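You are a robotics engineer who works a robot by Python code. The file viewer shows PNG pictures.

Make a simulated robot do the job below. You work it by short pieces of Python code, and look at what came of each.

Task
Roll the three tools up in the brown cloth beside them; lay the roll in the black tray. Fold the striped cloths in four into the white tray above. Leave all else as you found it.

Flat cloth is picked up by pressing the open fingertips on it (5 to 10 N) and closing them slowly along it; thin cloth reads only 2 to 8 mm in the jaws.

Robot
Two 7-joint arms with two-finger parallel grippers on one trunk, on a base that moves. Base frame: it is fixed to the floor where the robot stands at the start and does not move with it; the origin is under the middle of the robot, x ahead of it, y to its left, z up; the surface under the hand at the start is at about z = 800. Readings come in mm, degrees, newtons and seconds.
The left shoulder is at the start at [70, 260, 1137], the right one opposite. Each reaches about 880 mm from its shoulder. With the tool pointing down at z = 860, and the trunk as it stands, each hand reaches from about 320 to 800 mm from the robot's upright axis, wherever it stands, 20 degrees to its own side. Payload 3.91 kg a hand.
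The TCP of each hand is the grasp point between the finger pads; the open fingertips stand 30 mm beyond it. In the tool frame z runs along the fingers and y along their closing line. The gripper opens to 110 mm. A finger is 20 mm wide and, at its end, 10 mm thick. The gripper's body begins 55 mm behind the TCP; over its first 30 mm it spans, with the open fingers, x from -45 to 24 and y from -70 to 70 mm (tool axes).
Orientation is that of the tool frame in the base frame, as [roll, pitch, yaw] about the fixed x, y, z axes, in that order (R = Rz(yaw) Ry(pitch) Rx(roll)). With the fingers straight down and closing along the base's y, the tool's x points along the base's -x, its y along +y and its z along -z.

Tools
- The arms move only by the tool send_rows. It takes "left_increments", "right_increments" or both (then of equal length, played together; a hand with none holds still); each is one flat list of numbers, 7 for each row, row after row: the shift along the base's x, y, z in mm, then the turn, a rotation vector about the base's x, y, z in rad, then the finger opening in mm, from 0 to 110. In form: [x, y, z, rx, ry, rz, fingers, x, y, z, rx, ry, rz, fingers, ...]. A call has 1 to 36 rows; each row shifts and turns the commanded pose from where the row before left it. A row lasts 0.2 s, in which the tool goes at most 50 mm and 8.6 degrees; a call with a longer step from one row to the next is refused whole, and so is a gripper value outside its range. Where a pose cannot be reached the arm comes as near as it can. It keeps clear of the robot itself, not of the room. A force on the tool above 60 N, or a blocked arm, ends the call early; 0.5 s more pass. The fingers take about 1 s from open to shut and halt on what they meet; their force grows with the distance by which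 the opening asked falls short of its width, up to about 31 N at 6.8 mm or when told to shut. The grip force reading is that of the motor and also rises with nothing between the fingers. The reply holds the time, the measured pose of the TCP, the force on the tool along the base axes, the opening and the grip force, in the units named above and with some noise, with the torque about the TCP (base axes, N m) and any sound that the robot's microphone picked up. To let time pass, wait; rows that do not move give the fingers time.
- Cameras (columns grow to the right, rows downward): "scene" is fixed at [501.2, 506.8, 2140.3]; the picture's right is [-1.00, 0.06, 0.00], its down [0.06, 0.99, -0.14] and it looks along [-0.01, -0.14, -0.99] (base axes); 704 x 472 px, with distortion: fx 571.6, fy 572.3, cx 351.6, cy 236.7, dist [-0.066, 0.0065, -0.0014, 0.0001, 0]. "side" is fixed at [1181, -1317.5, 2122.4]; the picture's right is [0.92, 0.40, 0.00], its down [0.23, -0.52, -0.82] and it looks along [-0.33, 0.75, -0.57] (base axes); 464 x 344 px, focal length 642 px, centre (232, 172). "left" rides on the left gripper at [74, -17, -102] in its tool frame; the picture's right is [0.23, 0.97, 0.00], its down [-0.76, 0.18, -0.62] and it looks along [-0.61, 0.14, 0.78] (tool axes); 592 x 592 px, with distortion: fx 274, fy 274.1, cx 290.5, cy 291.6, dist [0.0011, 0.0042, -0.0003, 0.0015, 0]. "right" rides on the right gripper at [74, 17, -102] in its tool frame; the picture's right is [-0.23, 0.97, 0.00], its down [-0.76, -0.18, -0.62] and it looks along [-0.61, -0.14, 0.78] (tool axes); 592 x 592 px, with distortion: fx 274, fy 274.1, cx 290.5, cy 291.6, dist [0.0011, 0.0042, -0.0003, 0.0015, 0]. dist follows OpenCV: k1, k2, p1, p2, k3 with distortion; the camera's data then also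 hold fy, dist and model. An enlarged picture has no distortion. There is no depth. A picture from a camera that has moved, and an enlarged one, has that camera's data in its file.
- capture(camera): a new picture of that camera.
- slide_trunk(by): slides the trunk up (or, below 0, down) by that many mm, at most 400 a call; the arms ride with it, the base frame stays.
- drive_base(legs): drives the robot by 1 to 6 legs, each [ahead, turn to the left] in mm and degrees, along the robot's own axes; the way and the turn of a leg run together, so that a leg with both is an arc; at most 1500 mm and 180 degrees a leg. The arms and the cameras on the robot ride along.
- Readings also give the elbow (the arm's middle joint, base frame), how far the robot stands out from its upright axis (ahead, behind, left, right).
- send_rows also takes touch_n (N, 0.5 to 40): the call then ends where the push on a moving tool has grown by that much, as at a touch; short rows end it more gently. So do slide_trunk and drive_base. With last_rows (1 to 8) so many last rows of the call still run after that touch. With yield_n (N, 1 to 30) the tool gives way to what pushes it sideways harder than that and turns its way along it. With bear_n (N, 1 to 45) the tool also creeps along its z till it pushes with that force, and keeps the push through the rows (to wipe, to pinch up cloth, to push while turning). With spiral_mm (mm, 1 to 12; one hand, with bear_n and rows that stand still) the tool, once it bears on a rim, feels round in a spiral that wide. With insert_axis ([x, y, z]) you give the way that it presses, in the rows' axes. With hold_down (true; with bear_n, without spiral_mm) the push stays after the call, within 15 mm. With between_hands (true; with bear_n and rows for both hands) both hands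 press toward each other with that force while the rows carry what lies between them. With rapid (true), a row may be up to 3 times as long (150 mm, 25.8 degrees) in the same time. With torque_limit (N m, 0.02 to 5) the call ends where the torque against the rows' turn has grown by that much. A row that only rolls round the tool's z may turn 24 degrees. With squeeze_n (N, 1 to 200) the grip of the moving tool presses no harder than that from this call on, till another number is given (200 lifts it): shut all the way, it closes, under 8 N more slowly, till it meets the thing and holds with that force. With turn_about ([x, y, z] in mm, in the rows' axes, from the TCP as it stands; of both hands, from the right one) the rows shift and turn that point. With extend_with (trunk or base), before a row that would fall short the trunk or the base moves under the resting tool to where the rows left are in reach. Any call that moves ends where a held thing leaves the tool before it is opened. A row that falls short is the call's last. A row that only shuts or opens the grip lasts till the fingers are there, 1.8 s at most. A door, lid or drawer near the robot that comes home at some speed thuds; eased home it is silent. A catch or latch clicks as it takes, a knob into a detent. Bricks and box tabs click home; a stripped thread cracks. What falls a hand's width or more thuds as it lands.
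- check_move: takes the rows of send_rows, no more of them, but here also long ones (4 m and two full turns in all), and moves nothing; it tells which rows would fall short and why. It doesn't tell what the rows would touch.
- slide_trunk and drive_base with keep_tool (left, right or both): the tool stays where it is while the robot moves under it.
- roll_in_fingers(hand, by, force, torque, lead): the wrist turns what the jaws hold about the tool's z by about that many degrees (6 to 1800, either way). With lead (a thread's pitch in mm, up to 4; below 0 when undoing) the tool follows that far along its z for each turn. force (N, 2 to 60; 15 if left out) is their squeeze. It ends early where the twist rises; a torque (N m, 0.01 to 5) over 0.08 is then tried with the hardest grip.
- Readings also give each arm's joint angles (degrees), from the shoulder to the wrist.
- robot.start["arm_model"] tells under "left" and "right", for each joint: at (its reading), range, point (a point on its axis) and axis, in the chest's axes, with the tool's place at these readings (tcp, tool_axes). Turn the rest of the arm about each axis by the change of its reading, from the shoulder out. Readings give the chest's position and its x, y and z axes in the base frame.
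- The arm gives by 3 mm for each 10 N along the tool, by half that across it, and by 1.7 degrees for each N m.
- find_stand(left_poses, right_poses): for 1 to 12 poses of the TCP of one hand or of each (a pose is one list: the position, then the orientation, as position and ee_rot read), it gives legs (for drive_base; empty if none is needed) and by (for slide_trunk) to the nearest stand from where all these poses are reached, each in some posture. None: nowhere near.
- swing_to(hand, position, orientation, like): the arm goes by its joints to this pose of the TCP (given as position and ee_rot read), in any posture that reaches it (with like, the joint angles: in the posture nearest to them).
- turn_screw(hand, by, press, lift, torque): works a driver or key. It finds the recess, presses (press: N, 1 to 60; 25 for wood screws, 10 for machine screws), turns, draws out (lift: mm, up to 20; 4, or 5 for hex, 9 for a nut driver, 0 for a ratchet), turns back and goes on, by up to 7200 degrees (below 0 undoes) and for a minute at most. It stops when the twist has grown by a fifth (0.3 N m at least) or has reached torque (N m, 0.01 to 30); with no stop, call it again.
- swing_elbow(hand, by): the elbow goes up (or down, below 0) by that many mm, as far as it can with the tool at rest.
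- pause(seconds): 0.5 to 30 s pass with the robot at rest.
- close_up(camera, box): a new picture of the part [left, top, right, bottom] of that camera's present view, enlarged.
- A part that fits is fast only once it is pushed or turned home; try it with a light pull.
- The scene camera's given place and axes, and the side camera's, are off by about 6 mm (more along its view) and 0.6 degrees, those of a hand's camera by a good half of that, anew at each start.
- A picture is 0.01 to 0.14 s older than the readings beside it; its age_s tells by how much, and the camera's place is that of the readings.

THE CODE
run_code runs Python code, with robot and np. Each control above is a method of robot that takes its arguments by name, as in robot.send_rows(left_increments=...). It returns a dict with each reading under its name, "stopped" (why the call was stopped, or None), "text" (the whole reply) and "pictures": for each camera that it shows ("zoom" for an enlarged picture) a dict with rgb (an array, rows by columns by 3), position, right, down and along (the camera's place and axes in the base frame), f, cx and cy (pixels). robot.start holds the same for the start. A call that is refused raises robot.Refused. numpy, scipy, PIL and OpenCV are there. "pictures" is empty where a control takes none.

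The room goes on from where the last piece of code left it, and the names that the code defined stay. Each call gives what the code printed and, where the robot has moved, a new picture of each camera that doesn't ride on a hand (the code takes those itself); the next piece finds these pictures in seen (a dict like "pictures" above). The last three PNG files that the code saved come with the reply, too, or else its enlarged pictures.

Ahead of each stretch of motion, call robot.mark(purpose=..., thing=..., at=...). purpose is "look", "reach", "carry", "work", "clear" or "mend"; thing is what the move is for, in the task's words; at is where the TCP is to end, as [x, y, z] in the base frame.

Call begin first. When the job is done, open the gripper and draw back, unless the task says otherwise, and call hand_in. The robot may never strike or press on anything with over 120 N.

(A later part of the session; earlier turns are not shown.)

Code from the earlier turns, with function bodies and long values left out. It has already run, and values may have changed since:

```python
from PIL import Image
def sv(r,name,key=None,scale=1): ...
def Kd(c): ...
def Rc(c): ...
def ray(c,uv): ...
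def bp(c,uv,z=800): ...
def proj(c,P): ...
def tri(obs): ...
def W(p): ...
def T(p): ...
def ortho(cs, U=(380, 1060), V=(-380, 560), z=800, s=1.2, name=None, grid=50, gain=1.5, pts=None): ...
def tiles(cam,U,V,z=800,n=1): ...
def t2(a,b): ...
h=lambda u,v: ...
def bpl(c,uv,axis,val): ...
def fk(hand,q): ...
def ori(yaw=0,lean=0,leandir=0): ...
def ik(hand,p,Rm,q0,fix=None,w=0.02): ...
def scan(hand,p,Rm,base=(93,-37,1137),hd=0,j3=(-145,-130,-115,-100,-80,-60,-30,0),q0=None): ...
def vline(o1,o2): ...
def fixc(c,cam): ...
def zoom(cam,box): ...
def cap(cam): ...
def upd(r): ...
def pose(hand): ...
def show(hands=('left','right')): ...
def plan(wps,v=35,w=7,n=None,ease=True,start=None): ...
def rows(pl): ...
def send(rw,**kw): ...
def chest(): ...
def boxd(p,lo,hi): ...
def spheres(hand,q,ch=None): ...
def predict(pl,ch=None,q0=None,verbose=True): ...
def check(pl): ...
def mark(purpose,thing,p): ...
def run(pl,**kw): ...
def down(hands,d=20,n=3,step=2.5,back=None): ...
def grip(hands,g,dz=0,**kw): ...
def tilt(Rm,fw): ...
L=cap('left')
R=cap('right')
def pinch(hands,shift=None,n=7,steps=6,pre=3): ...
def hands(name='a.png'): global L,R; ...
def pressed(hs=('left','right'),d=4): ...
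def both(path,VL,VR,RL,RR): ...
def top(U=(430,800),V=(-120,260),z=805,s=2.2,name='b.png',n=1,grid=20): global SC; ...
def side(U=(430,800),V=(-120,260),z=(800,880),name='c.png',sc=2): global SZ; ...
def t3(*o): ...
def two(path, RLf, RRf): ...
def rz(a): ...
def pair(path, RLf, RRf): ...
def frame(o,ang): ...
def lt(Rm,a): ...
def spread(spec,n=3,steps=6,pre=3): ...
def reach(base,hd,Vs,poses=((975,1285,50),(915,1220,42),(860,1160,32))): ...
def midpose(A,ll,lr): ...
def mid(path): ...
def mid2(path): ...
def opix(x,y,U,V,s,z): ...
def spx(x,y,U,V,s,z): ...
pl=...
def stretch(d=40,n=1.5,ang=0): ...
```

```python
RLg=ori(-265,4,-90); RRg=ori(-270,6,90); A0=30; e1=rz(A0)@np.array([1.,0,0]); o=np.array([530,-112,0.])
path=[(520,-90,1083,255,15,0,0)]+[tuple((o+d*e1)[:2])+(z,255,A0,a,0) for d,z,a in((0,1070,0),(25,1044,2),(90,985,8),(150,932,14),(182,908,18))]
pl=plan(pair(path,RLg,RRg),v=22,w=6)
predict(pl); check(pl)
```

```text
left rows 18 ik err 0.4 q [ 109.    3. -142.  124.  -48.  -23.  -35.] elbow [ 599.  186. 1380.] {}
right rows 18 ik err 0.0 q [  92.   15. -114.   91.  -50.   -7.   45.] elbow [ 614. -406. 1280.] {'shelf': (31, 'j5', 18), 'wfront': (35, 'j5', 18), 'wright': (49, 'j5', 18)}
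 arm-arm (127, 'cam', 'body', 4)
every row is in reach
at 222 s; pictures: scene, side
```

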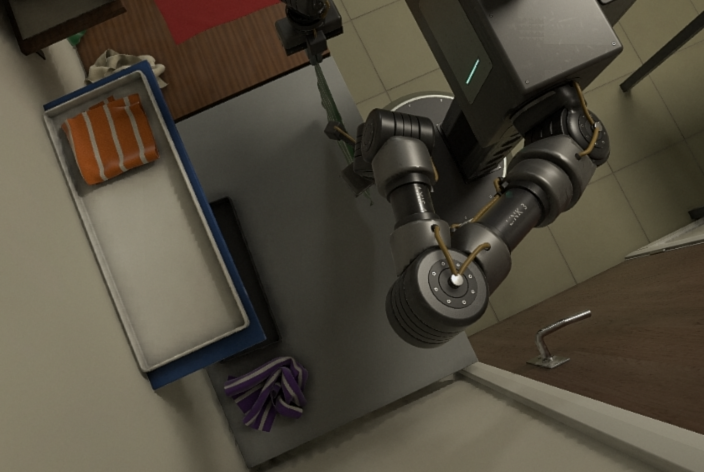

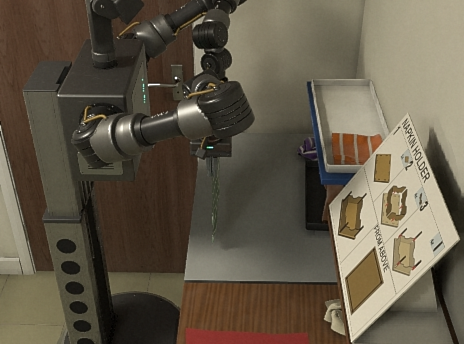

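```python
mark('work','the green striped cloth',(624,90,908)); run(pl); show(); hands(); top(U=(440,790),V=(-260,160),z=803,s=2.5); side(U=(450,770),V=(-240,120),z=(800,900))
ortho([SZ],U=(440,790),V=(-260,160),s=2.5,z=802,name='c.png',grid=20,gain=1.5);
```

```text
left tip [623.7  89.6 908.2] z [ 0.3   0.09 -0.95] x [ 0.54 -0.83  0.09] gap 1.8 grip 31.4 F [ 0.2 -0.9  0.2] elbow [ 605.  234. 1335.] q [ 102.   11. -128.  123.  -64.  -24.  -38.]
right tip [ 751.6 -131.2  907.7] z [ 0.21  0.24 -0.95] x [ 0.53 -0.84 -0.1 ] gap 1.8 grip 30.6 F [-0.1  1.7  0.1] elbow [ 613. -406. 1277.] q [  92.   16. -113.   91.  -51.   -7.   44.]
stopped None t 225.9
at 226 s; pictures: scene, side, a.png, b.png, c.png
```

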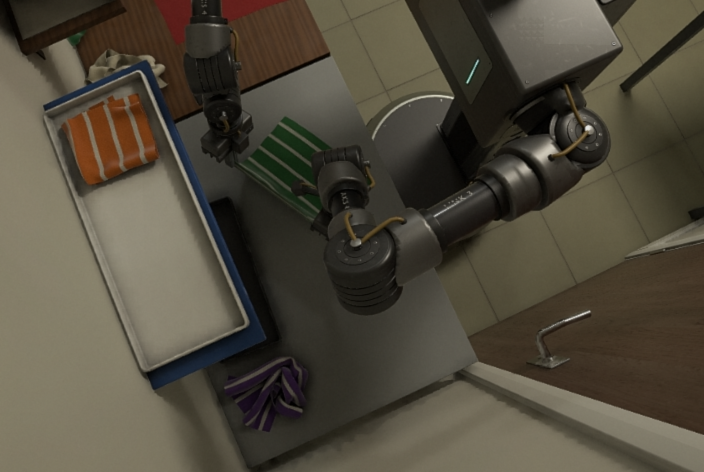

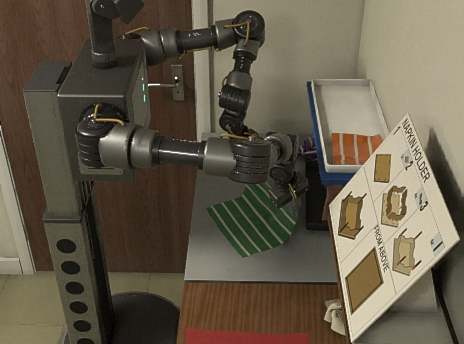

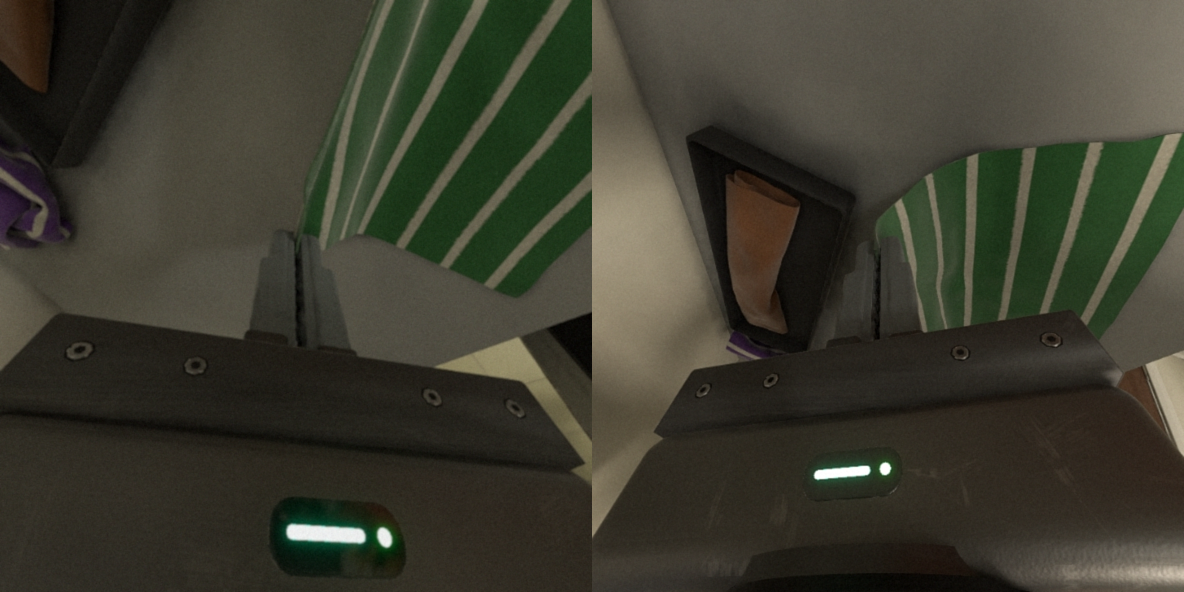

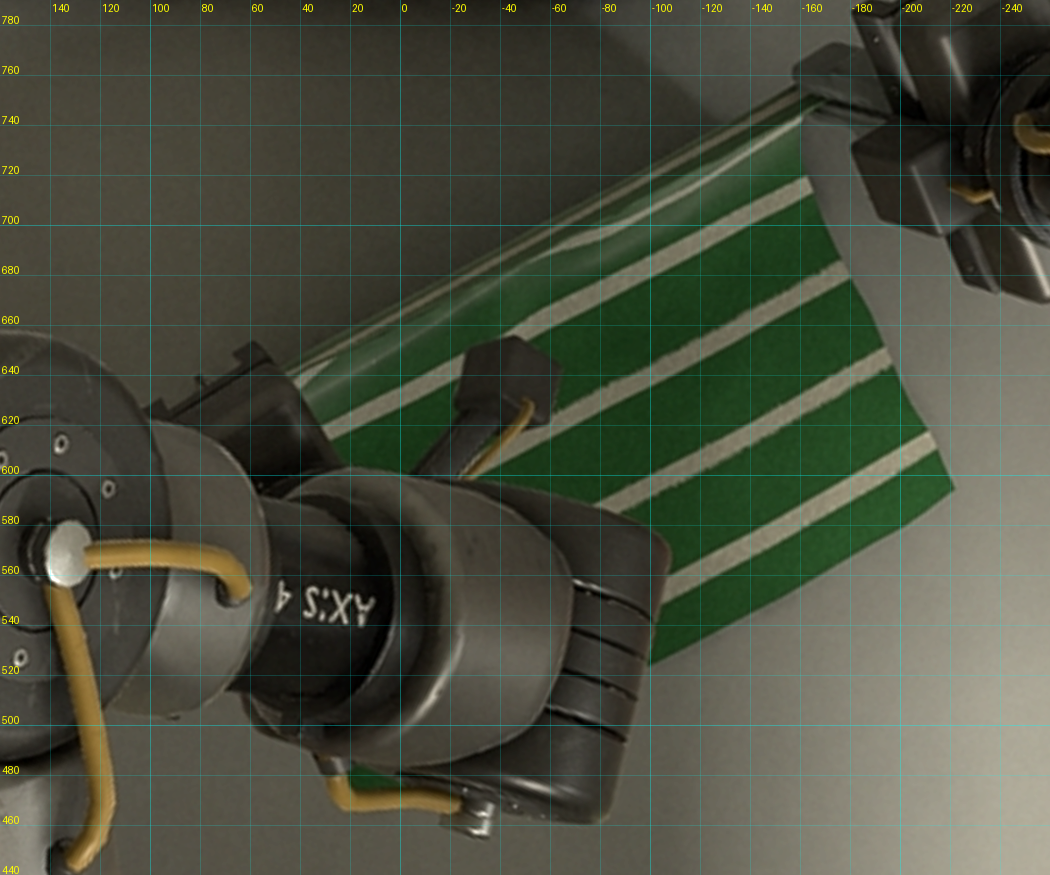

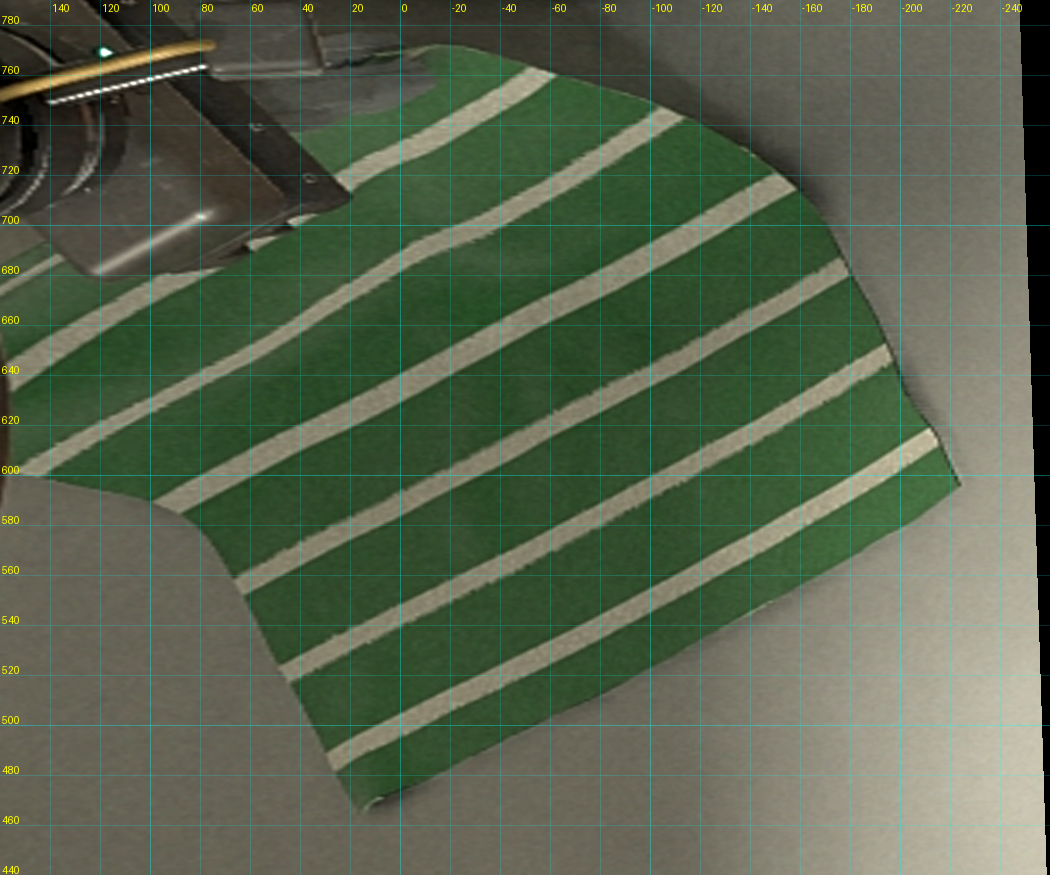

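```python
A0=28.7; F,e1,e2=frame((464,17),A0)
def foldpath(steps,sL,sR,RLf,RRf):
    return {'left':[(F(d,sL,hh),rz(A0)@tilt(RLf,al),0) for d,hh,al,ar in steps],'right':[(F(d,sR,hh),rz(A0)@tilt(RRf,ar),0) for d,hh,al,ar in steps]}
pl=plan(foldpath([(155,100,18,20),(110,94,18,24),(58,60,18,28),(24,16,18,30)],9,263,ori(-270,4,-90),ori(-270,6,90)),v=16,w=5)
predict(pl); check(pl); mark('work','the green striped cloth',F(22,9,8)); run(pl); show(); hands(); top(U=(440,790),V=(-260,160),z=803,s=2.5); side(U=(450,740),V=(-240,100),z=(800,840))
```

```text
left rows 14 ik err 0.0 q [  85.  -16. -137.  127.  -74.  -37.   -6.] elbow [ 589.   62. 1224.] {}
right rows 14 ik err 0.0 q [  74.   35. -119.  120.  -28.  -46.   30.] elbow [ 551. -528. 1173.] {'shelf': (35, 'j5', 1), 'wfront': (40, 'j5', 1), 'wright': (53, 'j5', 1)}
 arm-arm (127, 'cam', 'body', 9)
every row is in reach
left tip [488.6  20.2 816.1] z [ 0.3   0.09 -0.95] x [ 0.47 -0.88  0.06] gap 1.8 grip 31.6 F [-0.  -0.6  0.1] elbow [ 589.   62. 1223.] q [  85.  -16. -136.  126.  -74.  -37.   -6.]
right tip [ 610.9 -202.3  816.5] z [ 0.38  0.33 -0.86] x [ 0.52 -0.85 -0.09] gap 1.8 grip 30.1 F [0.6 1.6 0. ] elbow [ 548. -530. 1170.] q [  73.   36. -118.  120.  -28.  -46.   30.]
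stopped None t 229.6
at 230 s; pictures: scene, side, a.png, b.png, c.png
```

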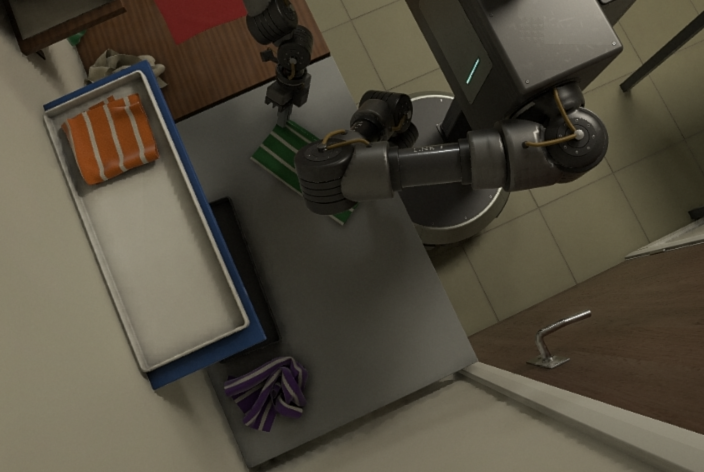

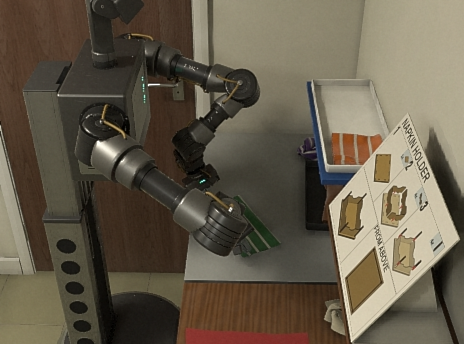

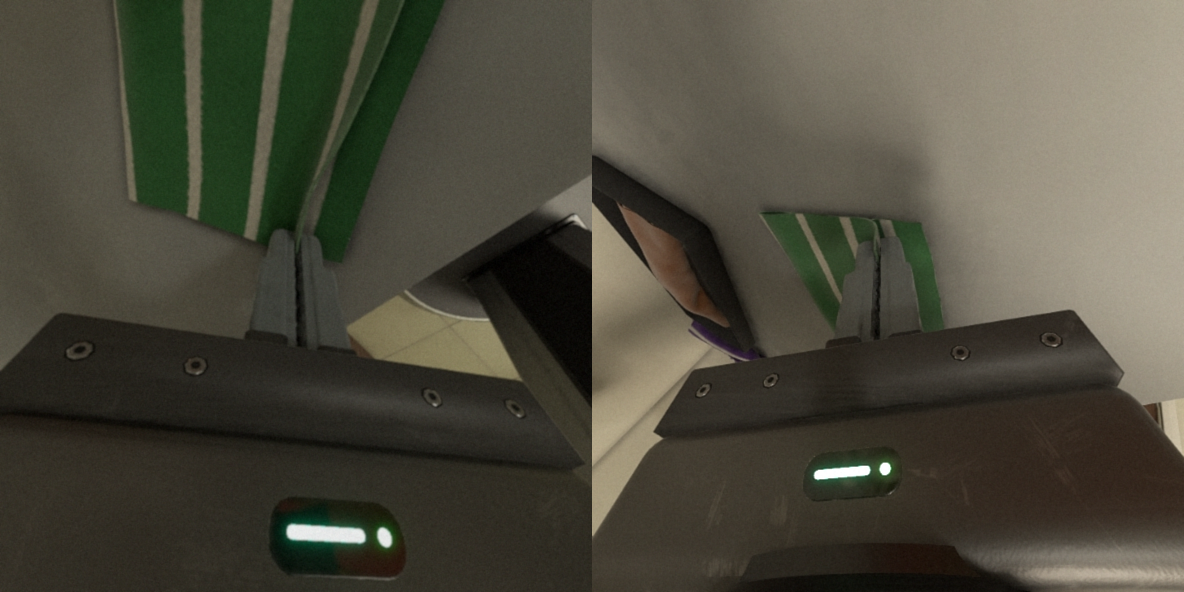

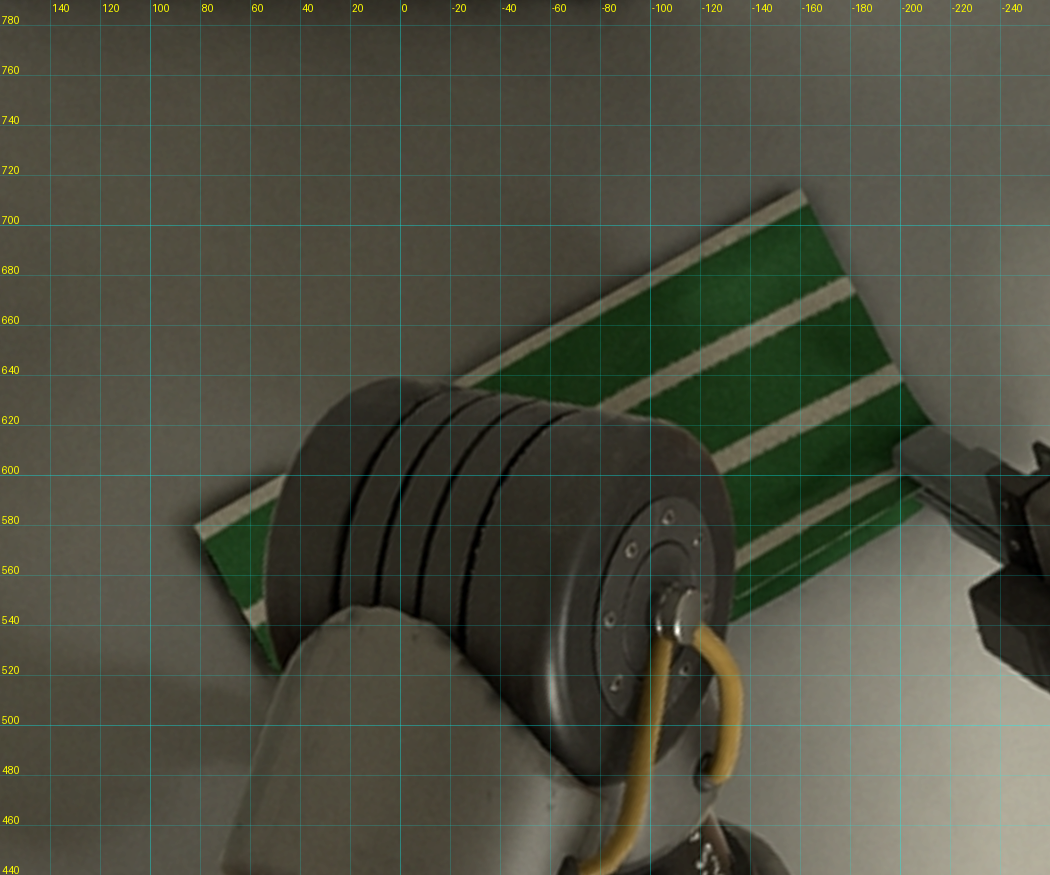

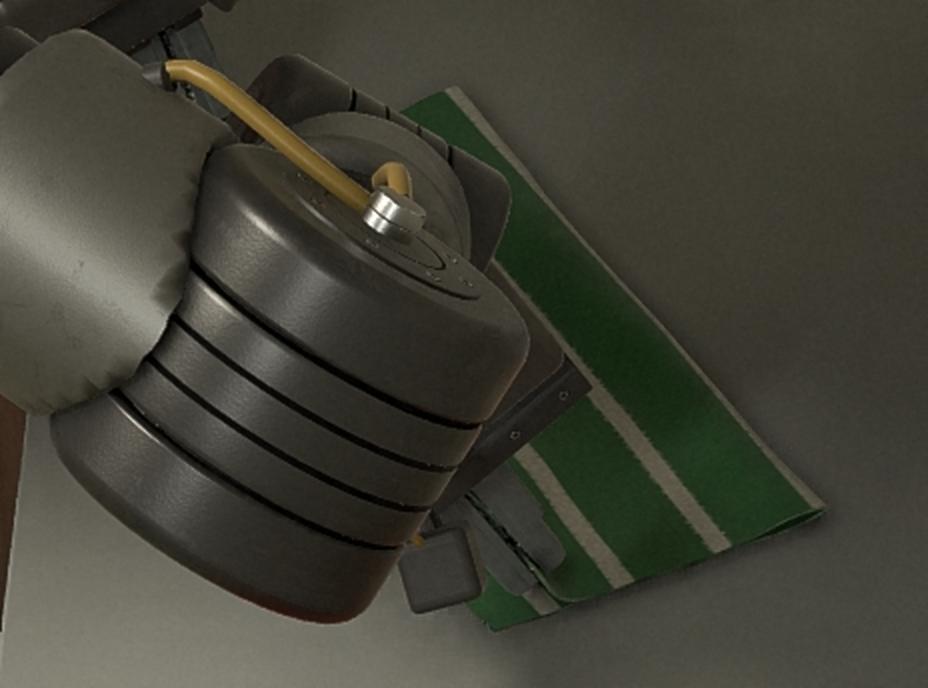

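```python
run(plan(foldpath([(22,10,18,30)],9,263,ori(-270,4,-90),ori(-270,6,90)),v=8))
mark('clear','the green striped cloth',F(0,9,45))
pL,RLc=pose('left'); pR,RRc=pose('right')
run(plan({'left':[(pL-6*e1+[0,0,4],None,20)],'right':[(pR-6*e1+[0,0,6],None,20)]},n=3,ease=False))
pl=plan({'left':[(pL-20*e1+[0,0,14],None,24),(pL-18*e1+[0,0,45],None,30)],'right':[(pR-22*e1+[0,0,16],None,24),(pR-24*e1+[0,0,45],None,30)]},v=14); predict(pl); run(pl); show(); hands()
A1=A0; G,e1,e2=frame(F(0,136,0),A1); ML,MR=midpose(A1,13,16)
pl=plan({'left':[((550,25,865),ori(-200,6,200),40),(G(116,0,34),ML,40),(G(116,0,16),None,40)],
         'right':[((565,-170,865),ori(-285,20,35),40),(G(20,0,34),MR,40),(G(21,0,16),None,40)]},w=8)
predict(pl); check(pl)
```

```text
left rows 6 ik err 0.0 q [  89.  -22. -133.  134.  -78.  -33.    5.] elbow [ 579.   28. 1253.] {}
right rows 6 ik err 0.0 q [  79.   37. -120.  129.  -34.  -49.   38.] elbow [ 552. -539. 1202.] {}
 arm-arm (127, 'cam', 'body', 0)
left tip [472.6  11.5 854. ] z [ 0.31  0.09 -0.95] x [ 0.46 -0.89  0.07] gap 28.8 grip 0.1 F [-0.2 -0.3  0. ] elbow [ 579.   29. 1252.] q [  89.  -21. -133.  134.  -78.  -33.    5.]
right tip [ 588.5 -215.   854.6] z [ 0.39  0.33 -0.86] x [ 0.52 -0.85 -0.09] gap 29.2 grip 0.1 F [ 0.9  1.4 -0.1] elbow [ 550. -542. 1198.] q [  78.   37. -119.  129.  -35.  -50.   38.]
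stopped None t 233.3
left rows 15 ik err 0.0 q [  82.    3. -115.   80.  -60.    9.   16.] elbow [ 607.  180. 1212.] {'shelf': (44, 'j5', 14), 'wfront': (59, 'j5', 14)}
right rows 15 ik err 1.7 q [  68.    5. -103.  113.  -82.  -42.  169.] elbow [ 589. -338. 1127.] {}
 arm-arm (33, 'j5', 'j5', 13)
every row is in reach
at 233 s; pictures: scene, side, a.png
```

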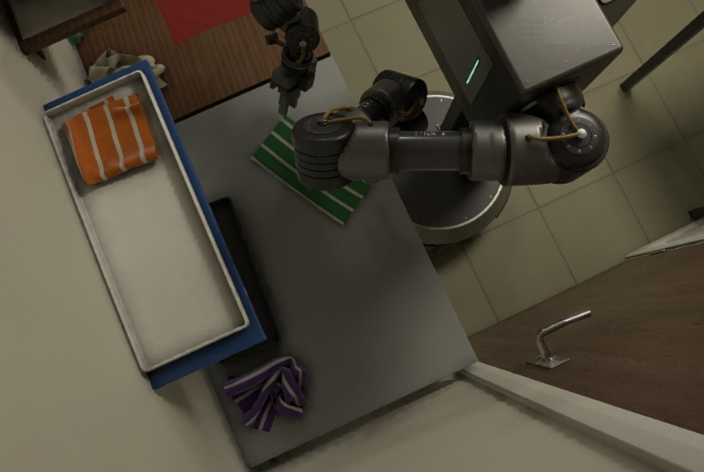

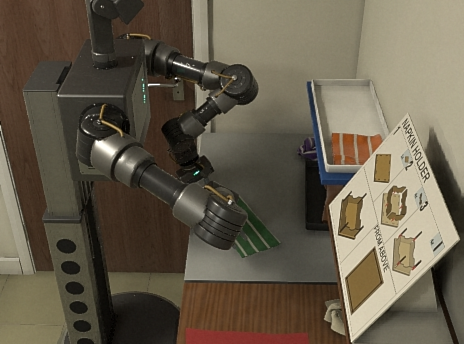

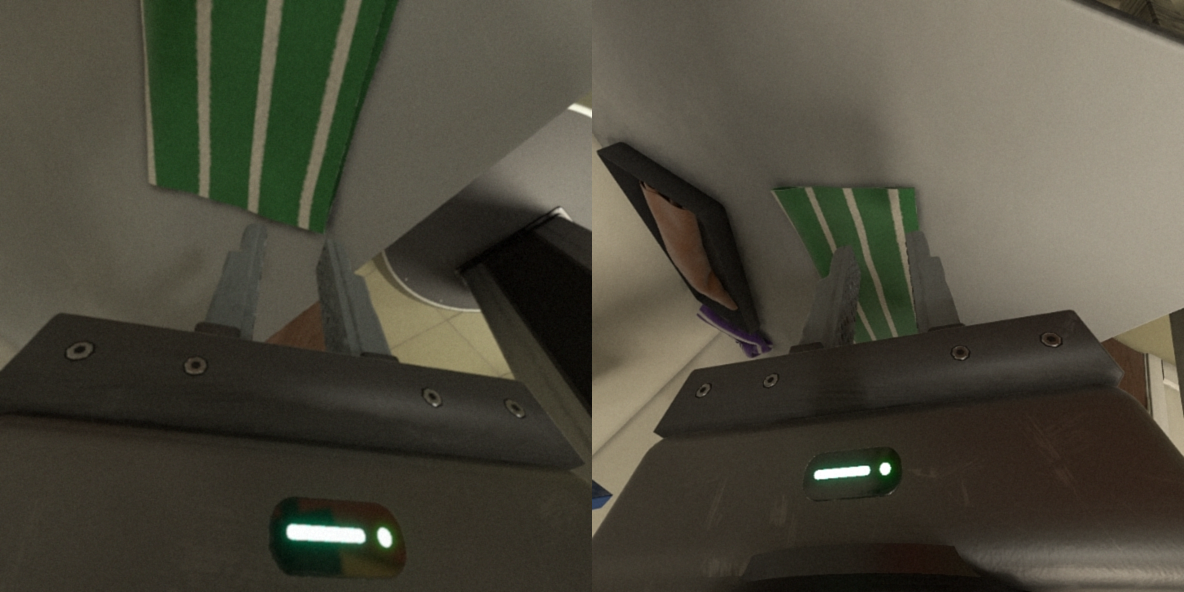

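```python
for ll,lr,dy in ((18,10,0),(18,10,5),(13,20,5),(10,26,4)):
    ML=ori(-180+A1,ll,180+A1); MR=ori(-360+A1+dy,lr,A1+dy)
    pl=plan({'left':[((550,25,865),ori(-200,6,200),40),(G(116,0,34),ML,40),(G(116,0,4),None,40)],
         'right':[((565,-170,865),ori(-285,20,35),40),(G(20,0,34),MR,40),(G(21,0,4),None,40)]},w=8)
    print(ll,lr,dy); predict(pl)
ortho([L],U=(440,640),V=(-100,120),s=3.5,z=803,name='b.png',grid=20,gain=1.4);
ortho([R],U=(540,740),V=(-260,-60),s=3.5,z=803,name='c.png',grid=20,gain=1.4);
```

```text
18 10 0
left rows 15 ik err 0.0 q [  80.    3. -115.   74.  -59.   15.   11.] elbow [ 605.  179. 1199.] {'shelf': (32, 'j5', 13), 'wfront': (47, 'j5', 13)}
right rows 15 ik err 0.0 q [  79.   -0. -119.  109.  -64.  -29.  169.] elbow [ 609. -305. 1194.] {}
 arm-arm (32, 'j5', 'j5', 14)
18 10 5
left rows 15 ik err 0.0 q [  80.    3. -115.   74.  -59.   15.   11.] elbow [ 605.  179. 1199.] {'shelf': (32, 'j5', 13), 'wfront': (47, 'j5', 13)}
right rows 15 ik err 0.0 q [  80.    0. -120.  110.  -62.  -29.  163.] elbow [ 610. -308. 1198.] {}
 arm-arm (30, 'body', 'body', 11)
13 20 5
left rows 15 ik err 0.0 q [  81.    3. -116.   78.  -59.    9.   15.] elbow [ 606.  177. 1204.] {'shelf': (45, 'j5', 13), 'wfront': (59, 'j5', 13)}
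right rows 15 ik err 0.0 q [  78.    2. -122.  115.  -59.  -44.  165.] elbow [ 607. -320. 1183.] {}
 arm-arm (37, 'body', 'body', 11)
10 26 4
left rows 15 ik err 0.0 q [  81.    2. -116.   80.  -60.    5.   17.] elbow [ 606.  174. 1206.] {'shelf': (53, 'j5', 13)}
right rows 15 ik err 0.2 q [  71.    6. -117.  117.  -65.  -55.  164.] elbow [ 595. -343. 1144.] {}
 arm-arm (43, 'body', 'body', 11)
at 233 s; pictures: b.png, c.png
```

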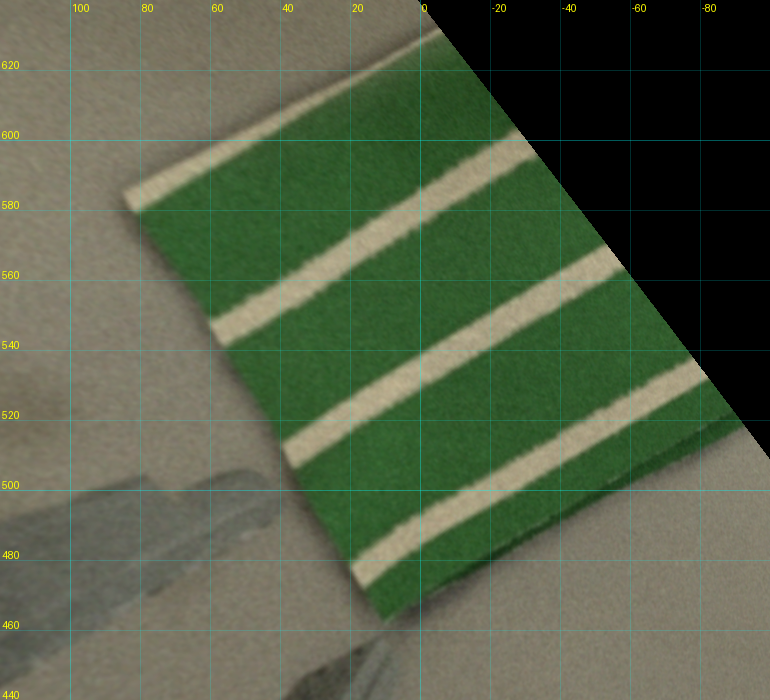

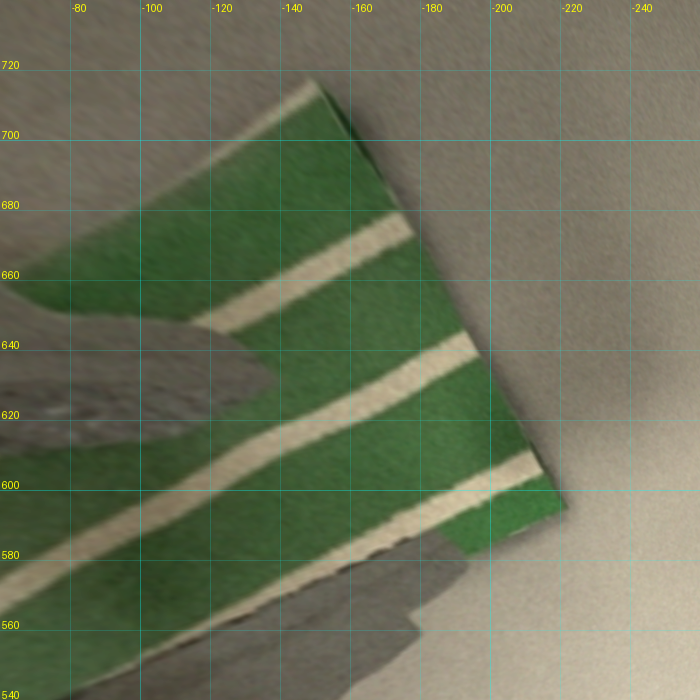

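```python
A1=29.5; G,e1,e2=frame((528.5,-105),A1)
ML=ori(-180+A1,13,180+A1); MR=ori(-360+A1+4,19,A1+4)
pl=plan({'left':[((550,25,865),ori(-200,6,200),40),(G(118,0,34),ML,40),(G(118,0,6),None,40)],
     'right':[((565,-170,865),ori(-285,20,35),40),(G(21,0,34),MR,40),(G(23,0,7.5),None,40)]},w=8)
predict(pl); check(pl); mark('reach','the green striped cloth',G(118,0,4)); r=run(pl); show(); hands('b.png')
if 'out of reach' not in r['text']:
    mark('work','the green striped cloth',G(118,0,3))
    r=pinch(['left','right'],n=8,steps=9,pre=4); show(); hands(); print([l for l in r['text'].split('\n') if 'reach' in l])
```

```text
left rows 15 ik err 0.0 q [  81.    3. -115.   79.  -59.    9.   16.] elbow [ 606.  178. 1205.] {'shelf': (45, 'j5', 13), 'wfront': (59, 'j5', 13)}
right rows 15 ik err 0.0 q [  79.    2. -122.  115.  -60.  -42.  166.] elbow [ 609. -319. 1188.] {}
 arm-arm (38, 'body', 'body', 11)
every row is in reach
left tip [631.2 -47.1 806.8] z [-0.19 -0.12 -0.97] x [ 0.85  0.48 -0.22] gap 38.8 grip 0.1 F [ 0.2 -0.3 -0.1] elbow [ 606.  181. 1207.] q [  81.    3. -116.   79.  -58.    8.   16.]
right tip [548.4 -93.7 806.9] z [ 0.27  0.18 -0.95] x [-0.79 -0.52 -0.33] gap 40.2 grip 0.1 F [0.7 1.  0.6] elbow [ 606. -325. 1177.] q [  77.    3. -119.  115.  -63.  -43.  165.]
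stopped None t 236.8
STOP: stopped in row 12 (left hand): the held thing left the tool; the commanded pose is now the measured one
left tip [630.5 -48.3 804.2] z [-0.19 -0.12 -0.97] x [ 0.85  0.48 -0.22] gap 5.6 grip 1.9 F [-0.2 -0.7  0.8] elbow [ 606.  178. 1205.] q [  81.    3. -116.   79.  -59.    8.   16.]
right tip [550.6 -92.2 806.1] z [ 0.27  0.18 -0.94] x [-0.79 -0.52 -0.33] gap 13.2 grip 0.1 F [ 0.5 -0.1  3.6] elbow [ 605. -327. 1176.] q [  77.    3. -119.  115.  -63.  -43.  164.]
stopped stopped in row 12 (left hand): the held thing left the tool; the commanded pose is now the measured one t 241.6
[]
at 242 s; pictures: scene, side, b.png, a.png
```

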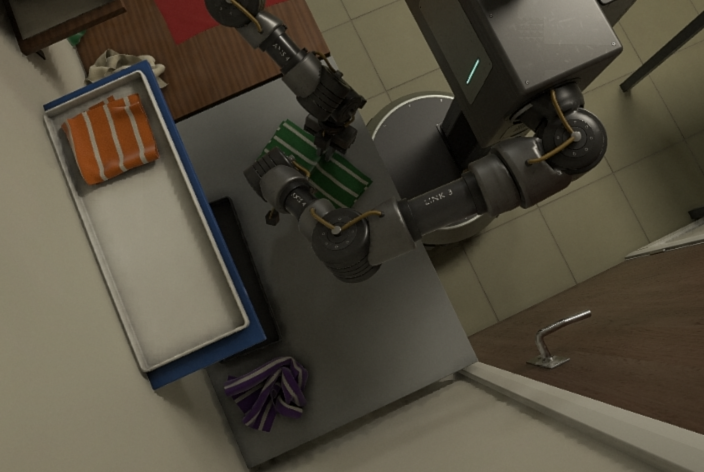

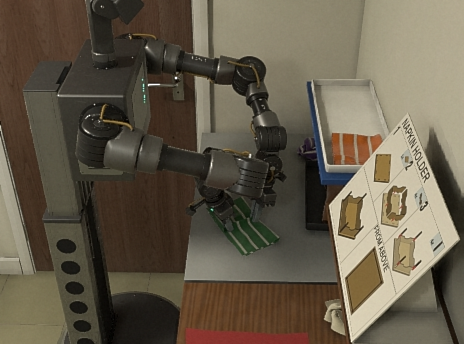

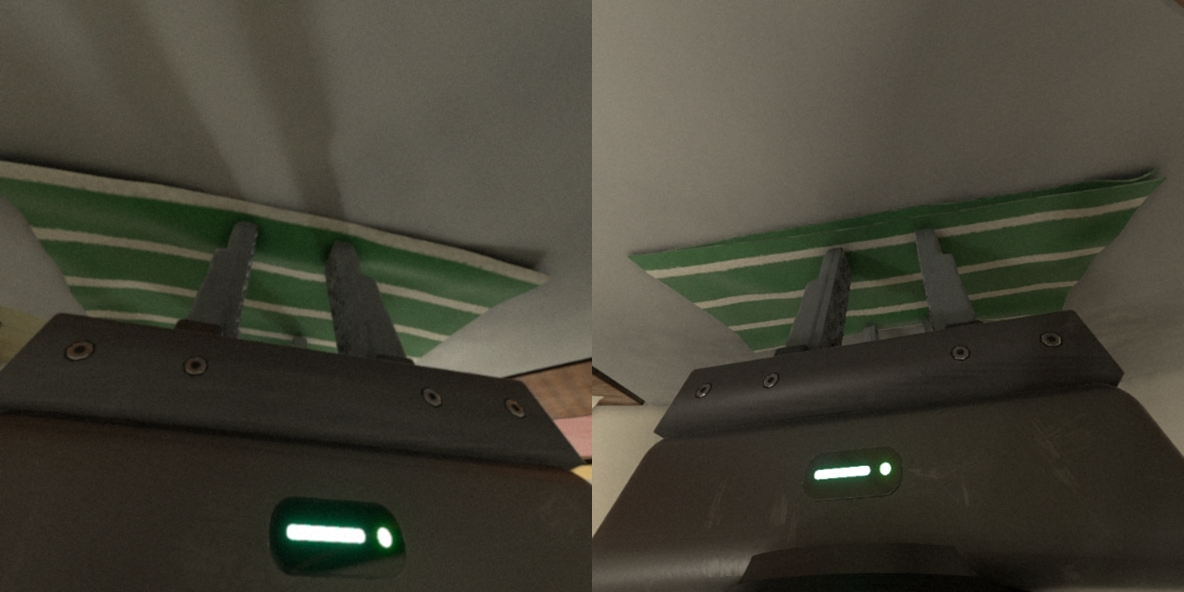

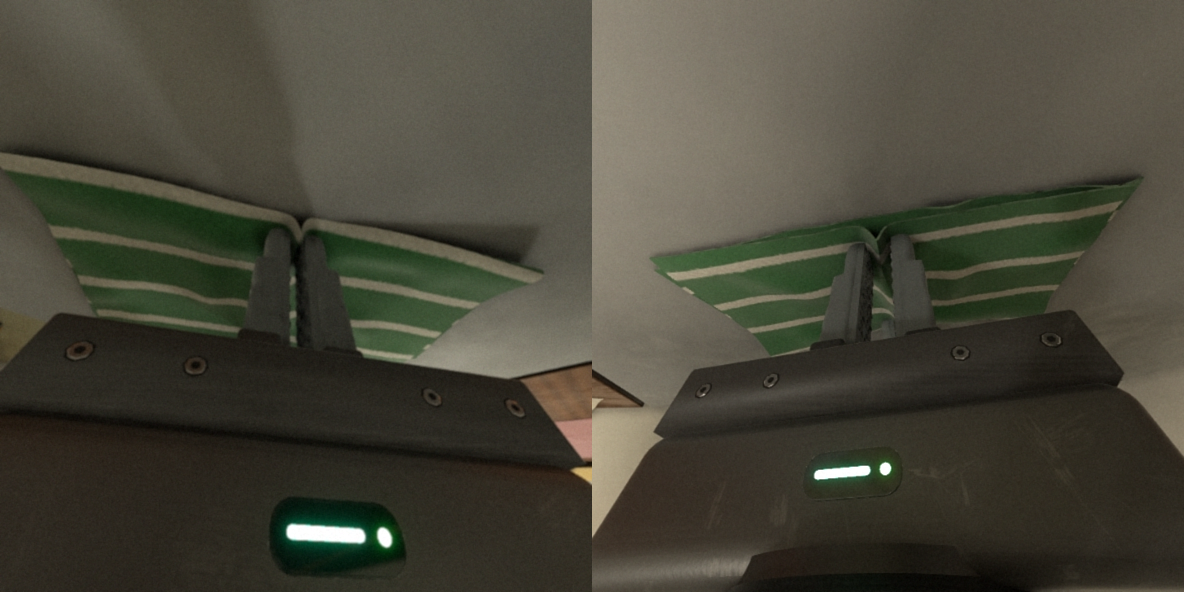

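```python
mark('work','the green striped cloth',G(118,0,3))
r=send({'left_increments':[[0,0,0,0,0,0,5.6]]*2+[[0,0,0,0,0,0,0]]*5,'right_increments':[[0,0,0,0,0,0,13]]*2+[[0,0,0,0,0,0,7],[0,0,0,0,0,0,2]]+[[0,0,0,0,0,0,0]]*3},bear_n=6,squeeze_n=200)
show()
zl=zoom('left',[200,160,400,340]); zr=zoom('right',[190,160,390,340])
Image.fromarray(np.clip(np.hstack([zl['rgb'],zr['rgb']])*1.5,0,255).astype(np.uint8)).save('a.png')
```

```text
left tip [629.8 -48.4 803.7] z [-0.19 -0.12 -0.98] x [ 0.85  0.48 -0.22] gap 3.6 grip 30.9 F [0.1 0.3 6.6] elbow [ 606.  178. 1204.] q [  81.    3. -116.   79.  -58.    8.   16.]
right tip [550.2 -91.9 805.9] z [ 0.28  0.17 -0.95] x [-0.79 -0.52 -0.33] gap 2.2 grip 31.1 F [ 0.5 -0.6  6.1] elbow [ 605. -325. 1176.] q [  77.    3. -119.  114.  -63.  -42.  165.]
stopped None t 244.0
at 244 s; pictures: scene, side, a.png
```

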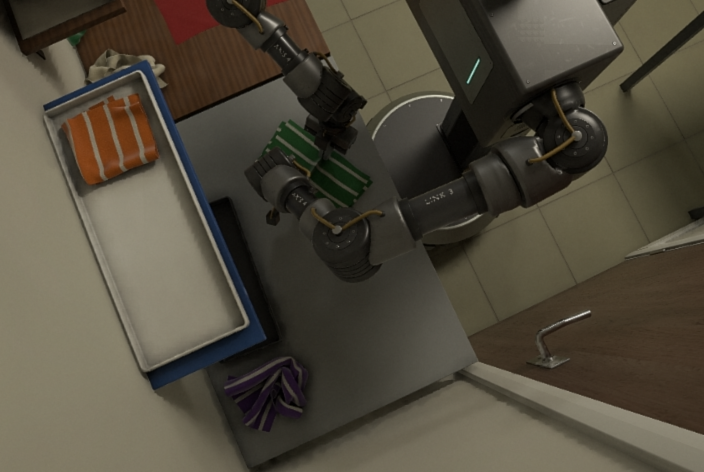

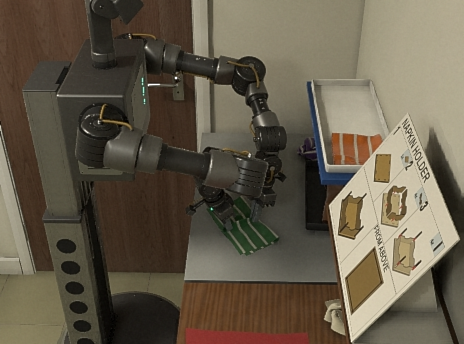

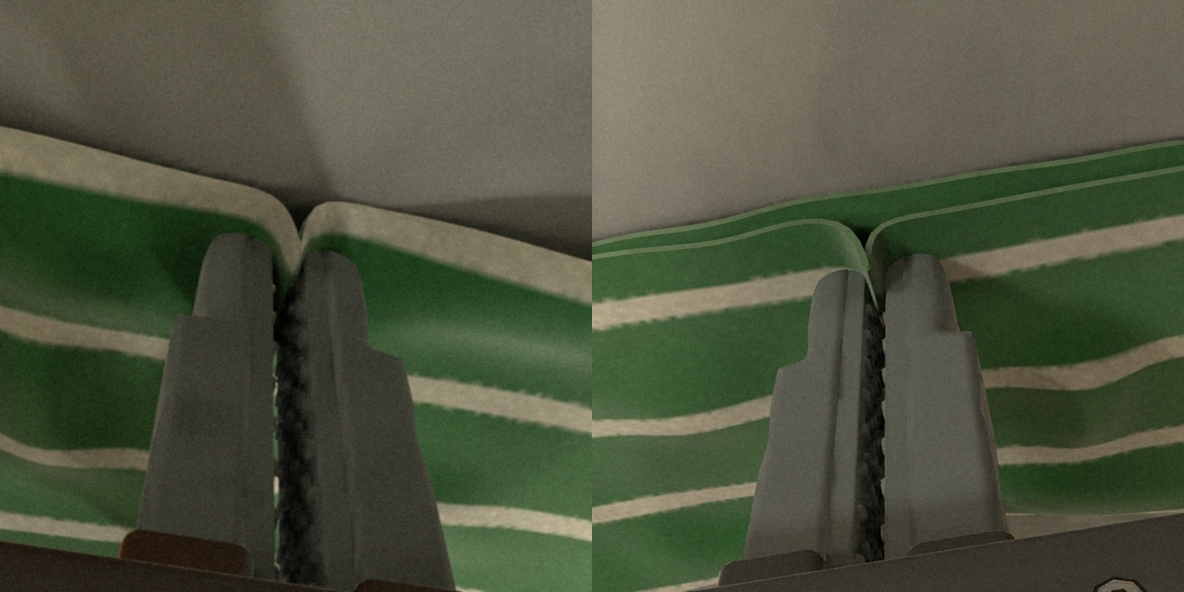

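```python
import inspect
show()
hands('h.png')
```

```text
left tip [629.8 -48.4 803.7] z [-0.19 -0.12 -0.98] x [ 0.85  0.48 -0.22] gap 3.6 grip 30.9 F [0.1 0.3 6.6] elbow [ 606.  178. 1204.] q [  81.    3. -116.   79.  -58.    8.   16.]
right tip [550.2 -91.9 805.9] z [ 0.28  0.17 -0.95] x [-0.79 -0.52 -0.33] gap 2.2 grip 31.1 F [ 0.5 -0.6  6.1] elbow [ 605. -325. 1176.] q [  77.    3. -119.  114.  -63.  -42.  165.]
stopped None t 244.0
at 244 s; pictures: h.png
```

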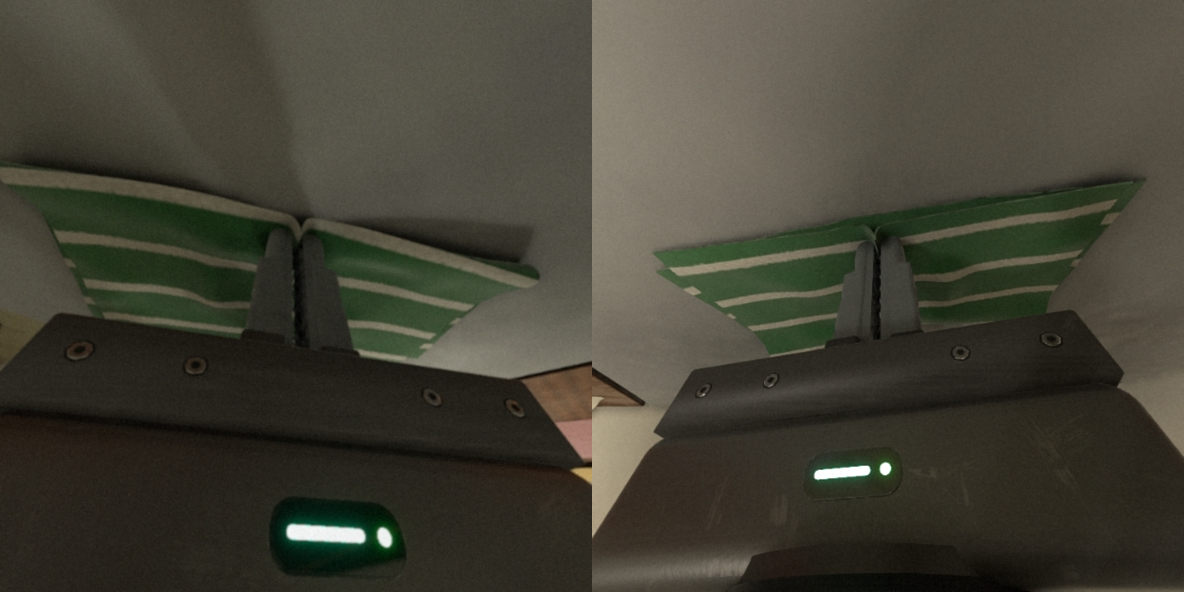

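```python
z1=zoom('right',[200,160,380,340]) 
print(type(z1))
Image.fromarray(np.clip(z1['rgb']*1.5,0,255).astype(np.uint8)).save('z.png')
ortho([R],U=(440,720),V=(-240,100),z=803,s=2.5,name='o.png',grid=20)
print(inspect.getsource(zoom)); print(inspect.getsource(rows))
```

```text
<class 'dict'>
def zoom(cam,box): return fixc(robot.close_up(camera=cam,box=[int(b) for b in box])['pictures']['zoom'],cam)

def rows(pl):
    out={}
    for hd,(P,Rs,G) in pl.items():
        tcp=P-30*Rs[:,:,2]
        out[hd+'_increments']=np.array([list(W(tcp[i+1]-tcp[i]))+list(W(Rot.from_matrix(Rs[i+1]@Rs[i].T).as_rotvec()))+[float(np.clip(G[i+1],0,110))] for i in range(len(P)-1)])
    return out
at 244 s; pictures: z.png, o.png
```

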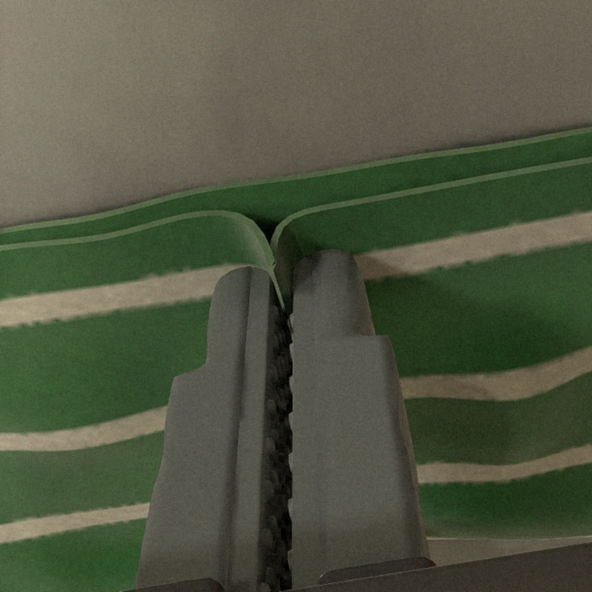

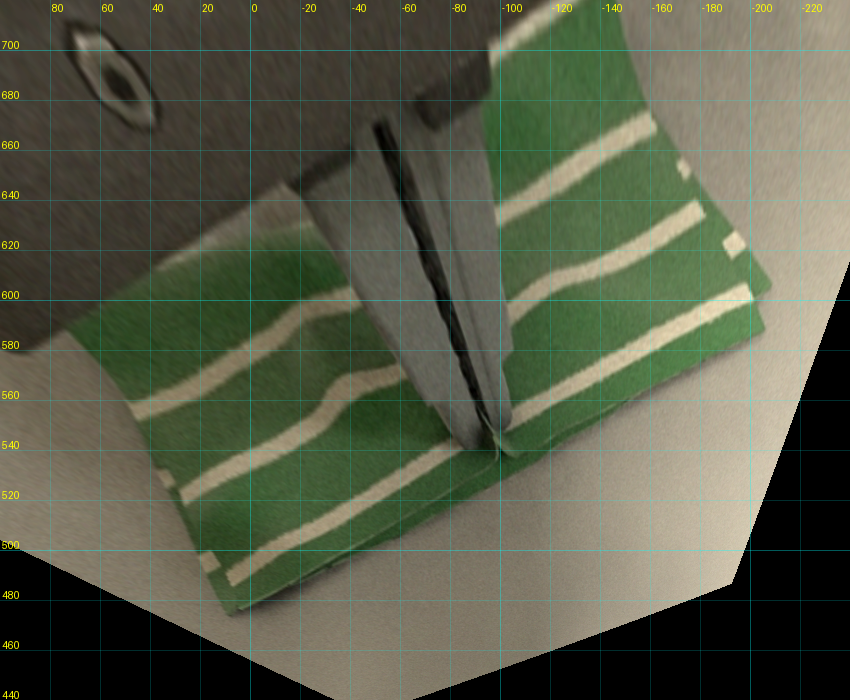

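```python
pL,RL_=pose('left'); pR,RR_=pose('right')
up=np.array([0,0,50.])
pl=plan({'left':[(pL+up-2*rz(A1)@np.array([1,0,0]),RL_,0)],'right':[(pR+up*0.9,RR_,0)]},v=14,start=pressed())
predict(pl)
mark('work','green striped cloth',pR+up*.9)
run(pl); show()
hands('h.png')
z1=zoom('right',[150,120,430,400]); Image.fromarray(np.clip(z1['rgb']*1.5,0,255).astype(np.uint8)).save('z.png')
```

```text
left rows 6 ik err 0.0 q [  86.    4. -113.   85.  -62.   10.   20.] elbow [ 610.  189. 1239.] {'shelf': (48, 'j5', 4)}
right rows 6 ik err 0.1 q [  76.    5. -108.  120.  -78.  -40.  172.] elbow [ 605. -333. 1177.] {}
 arm-arm (41, 'j5', 'j5', 0)
left tip [629.  -48.9 855.6] z [-0.19 -0.12 -0.97] x [ 0.85  0.48 -0.22] gap 3.6 grip 31.4 F [ 0.2 -0.4 -0.3] elbow [ 611.  190. 1239.] q [  86.    5. -112.   86.  -62.    9.   20.]
right tip [549.9 -92.3 852.4] z [ 0.27  0.18 -0.95] x [-0.79 -0.52 -0.32] gap 2.2 grip 31.0 F [ 0.8  1.2 -0.1] elbow [ 608. -330. 1184.] q [  77.    4. -109.  120.  -77.  -40.  173.]
stopped None t 245.7
at 246 s; pictures: scene, side, h.png, z.png
```

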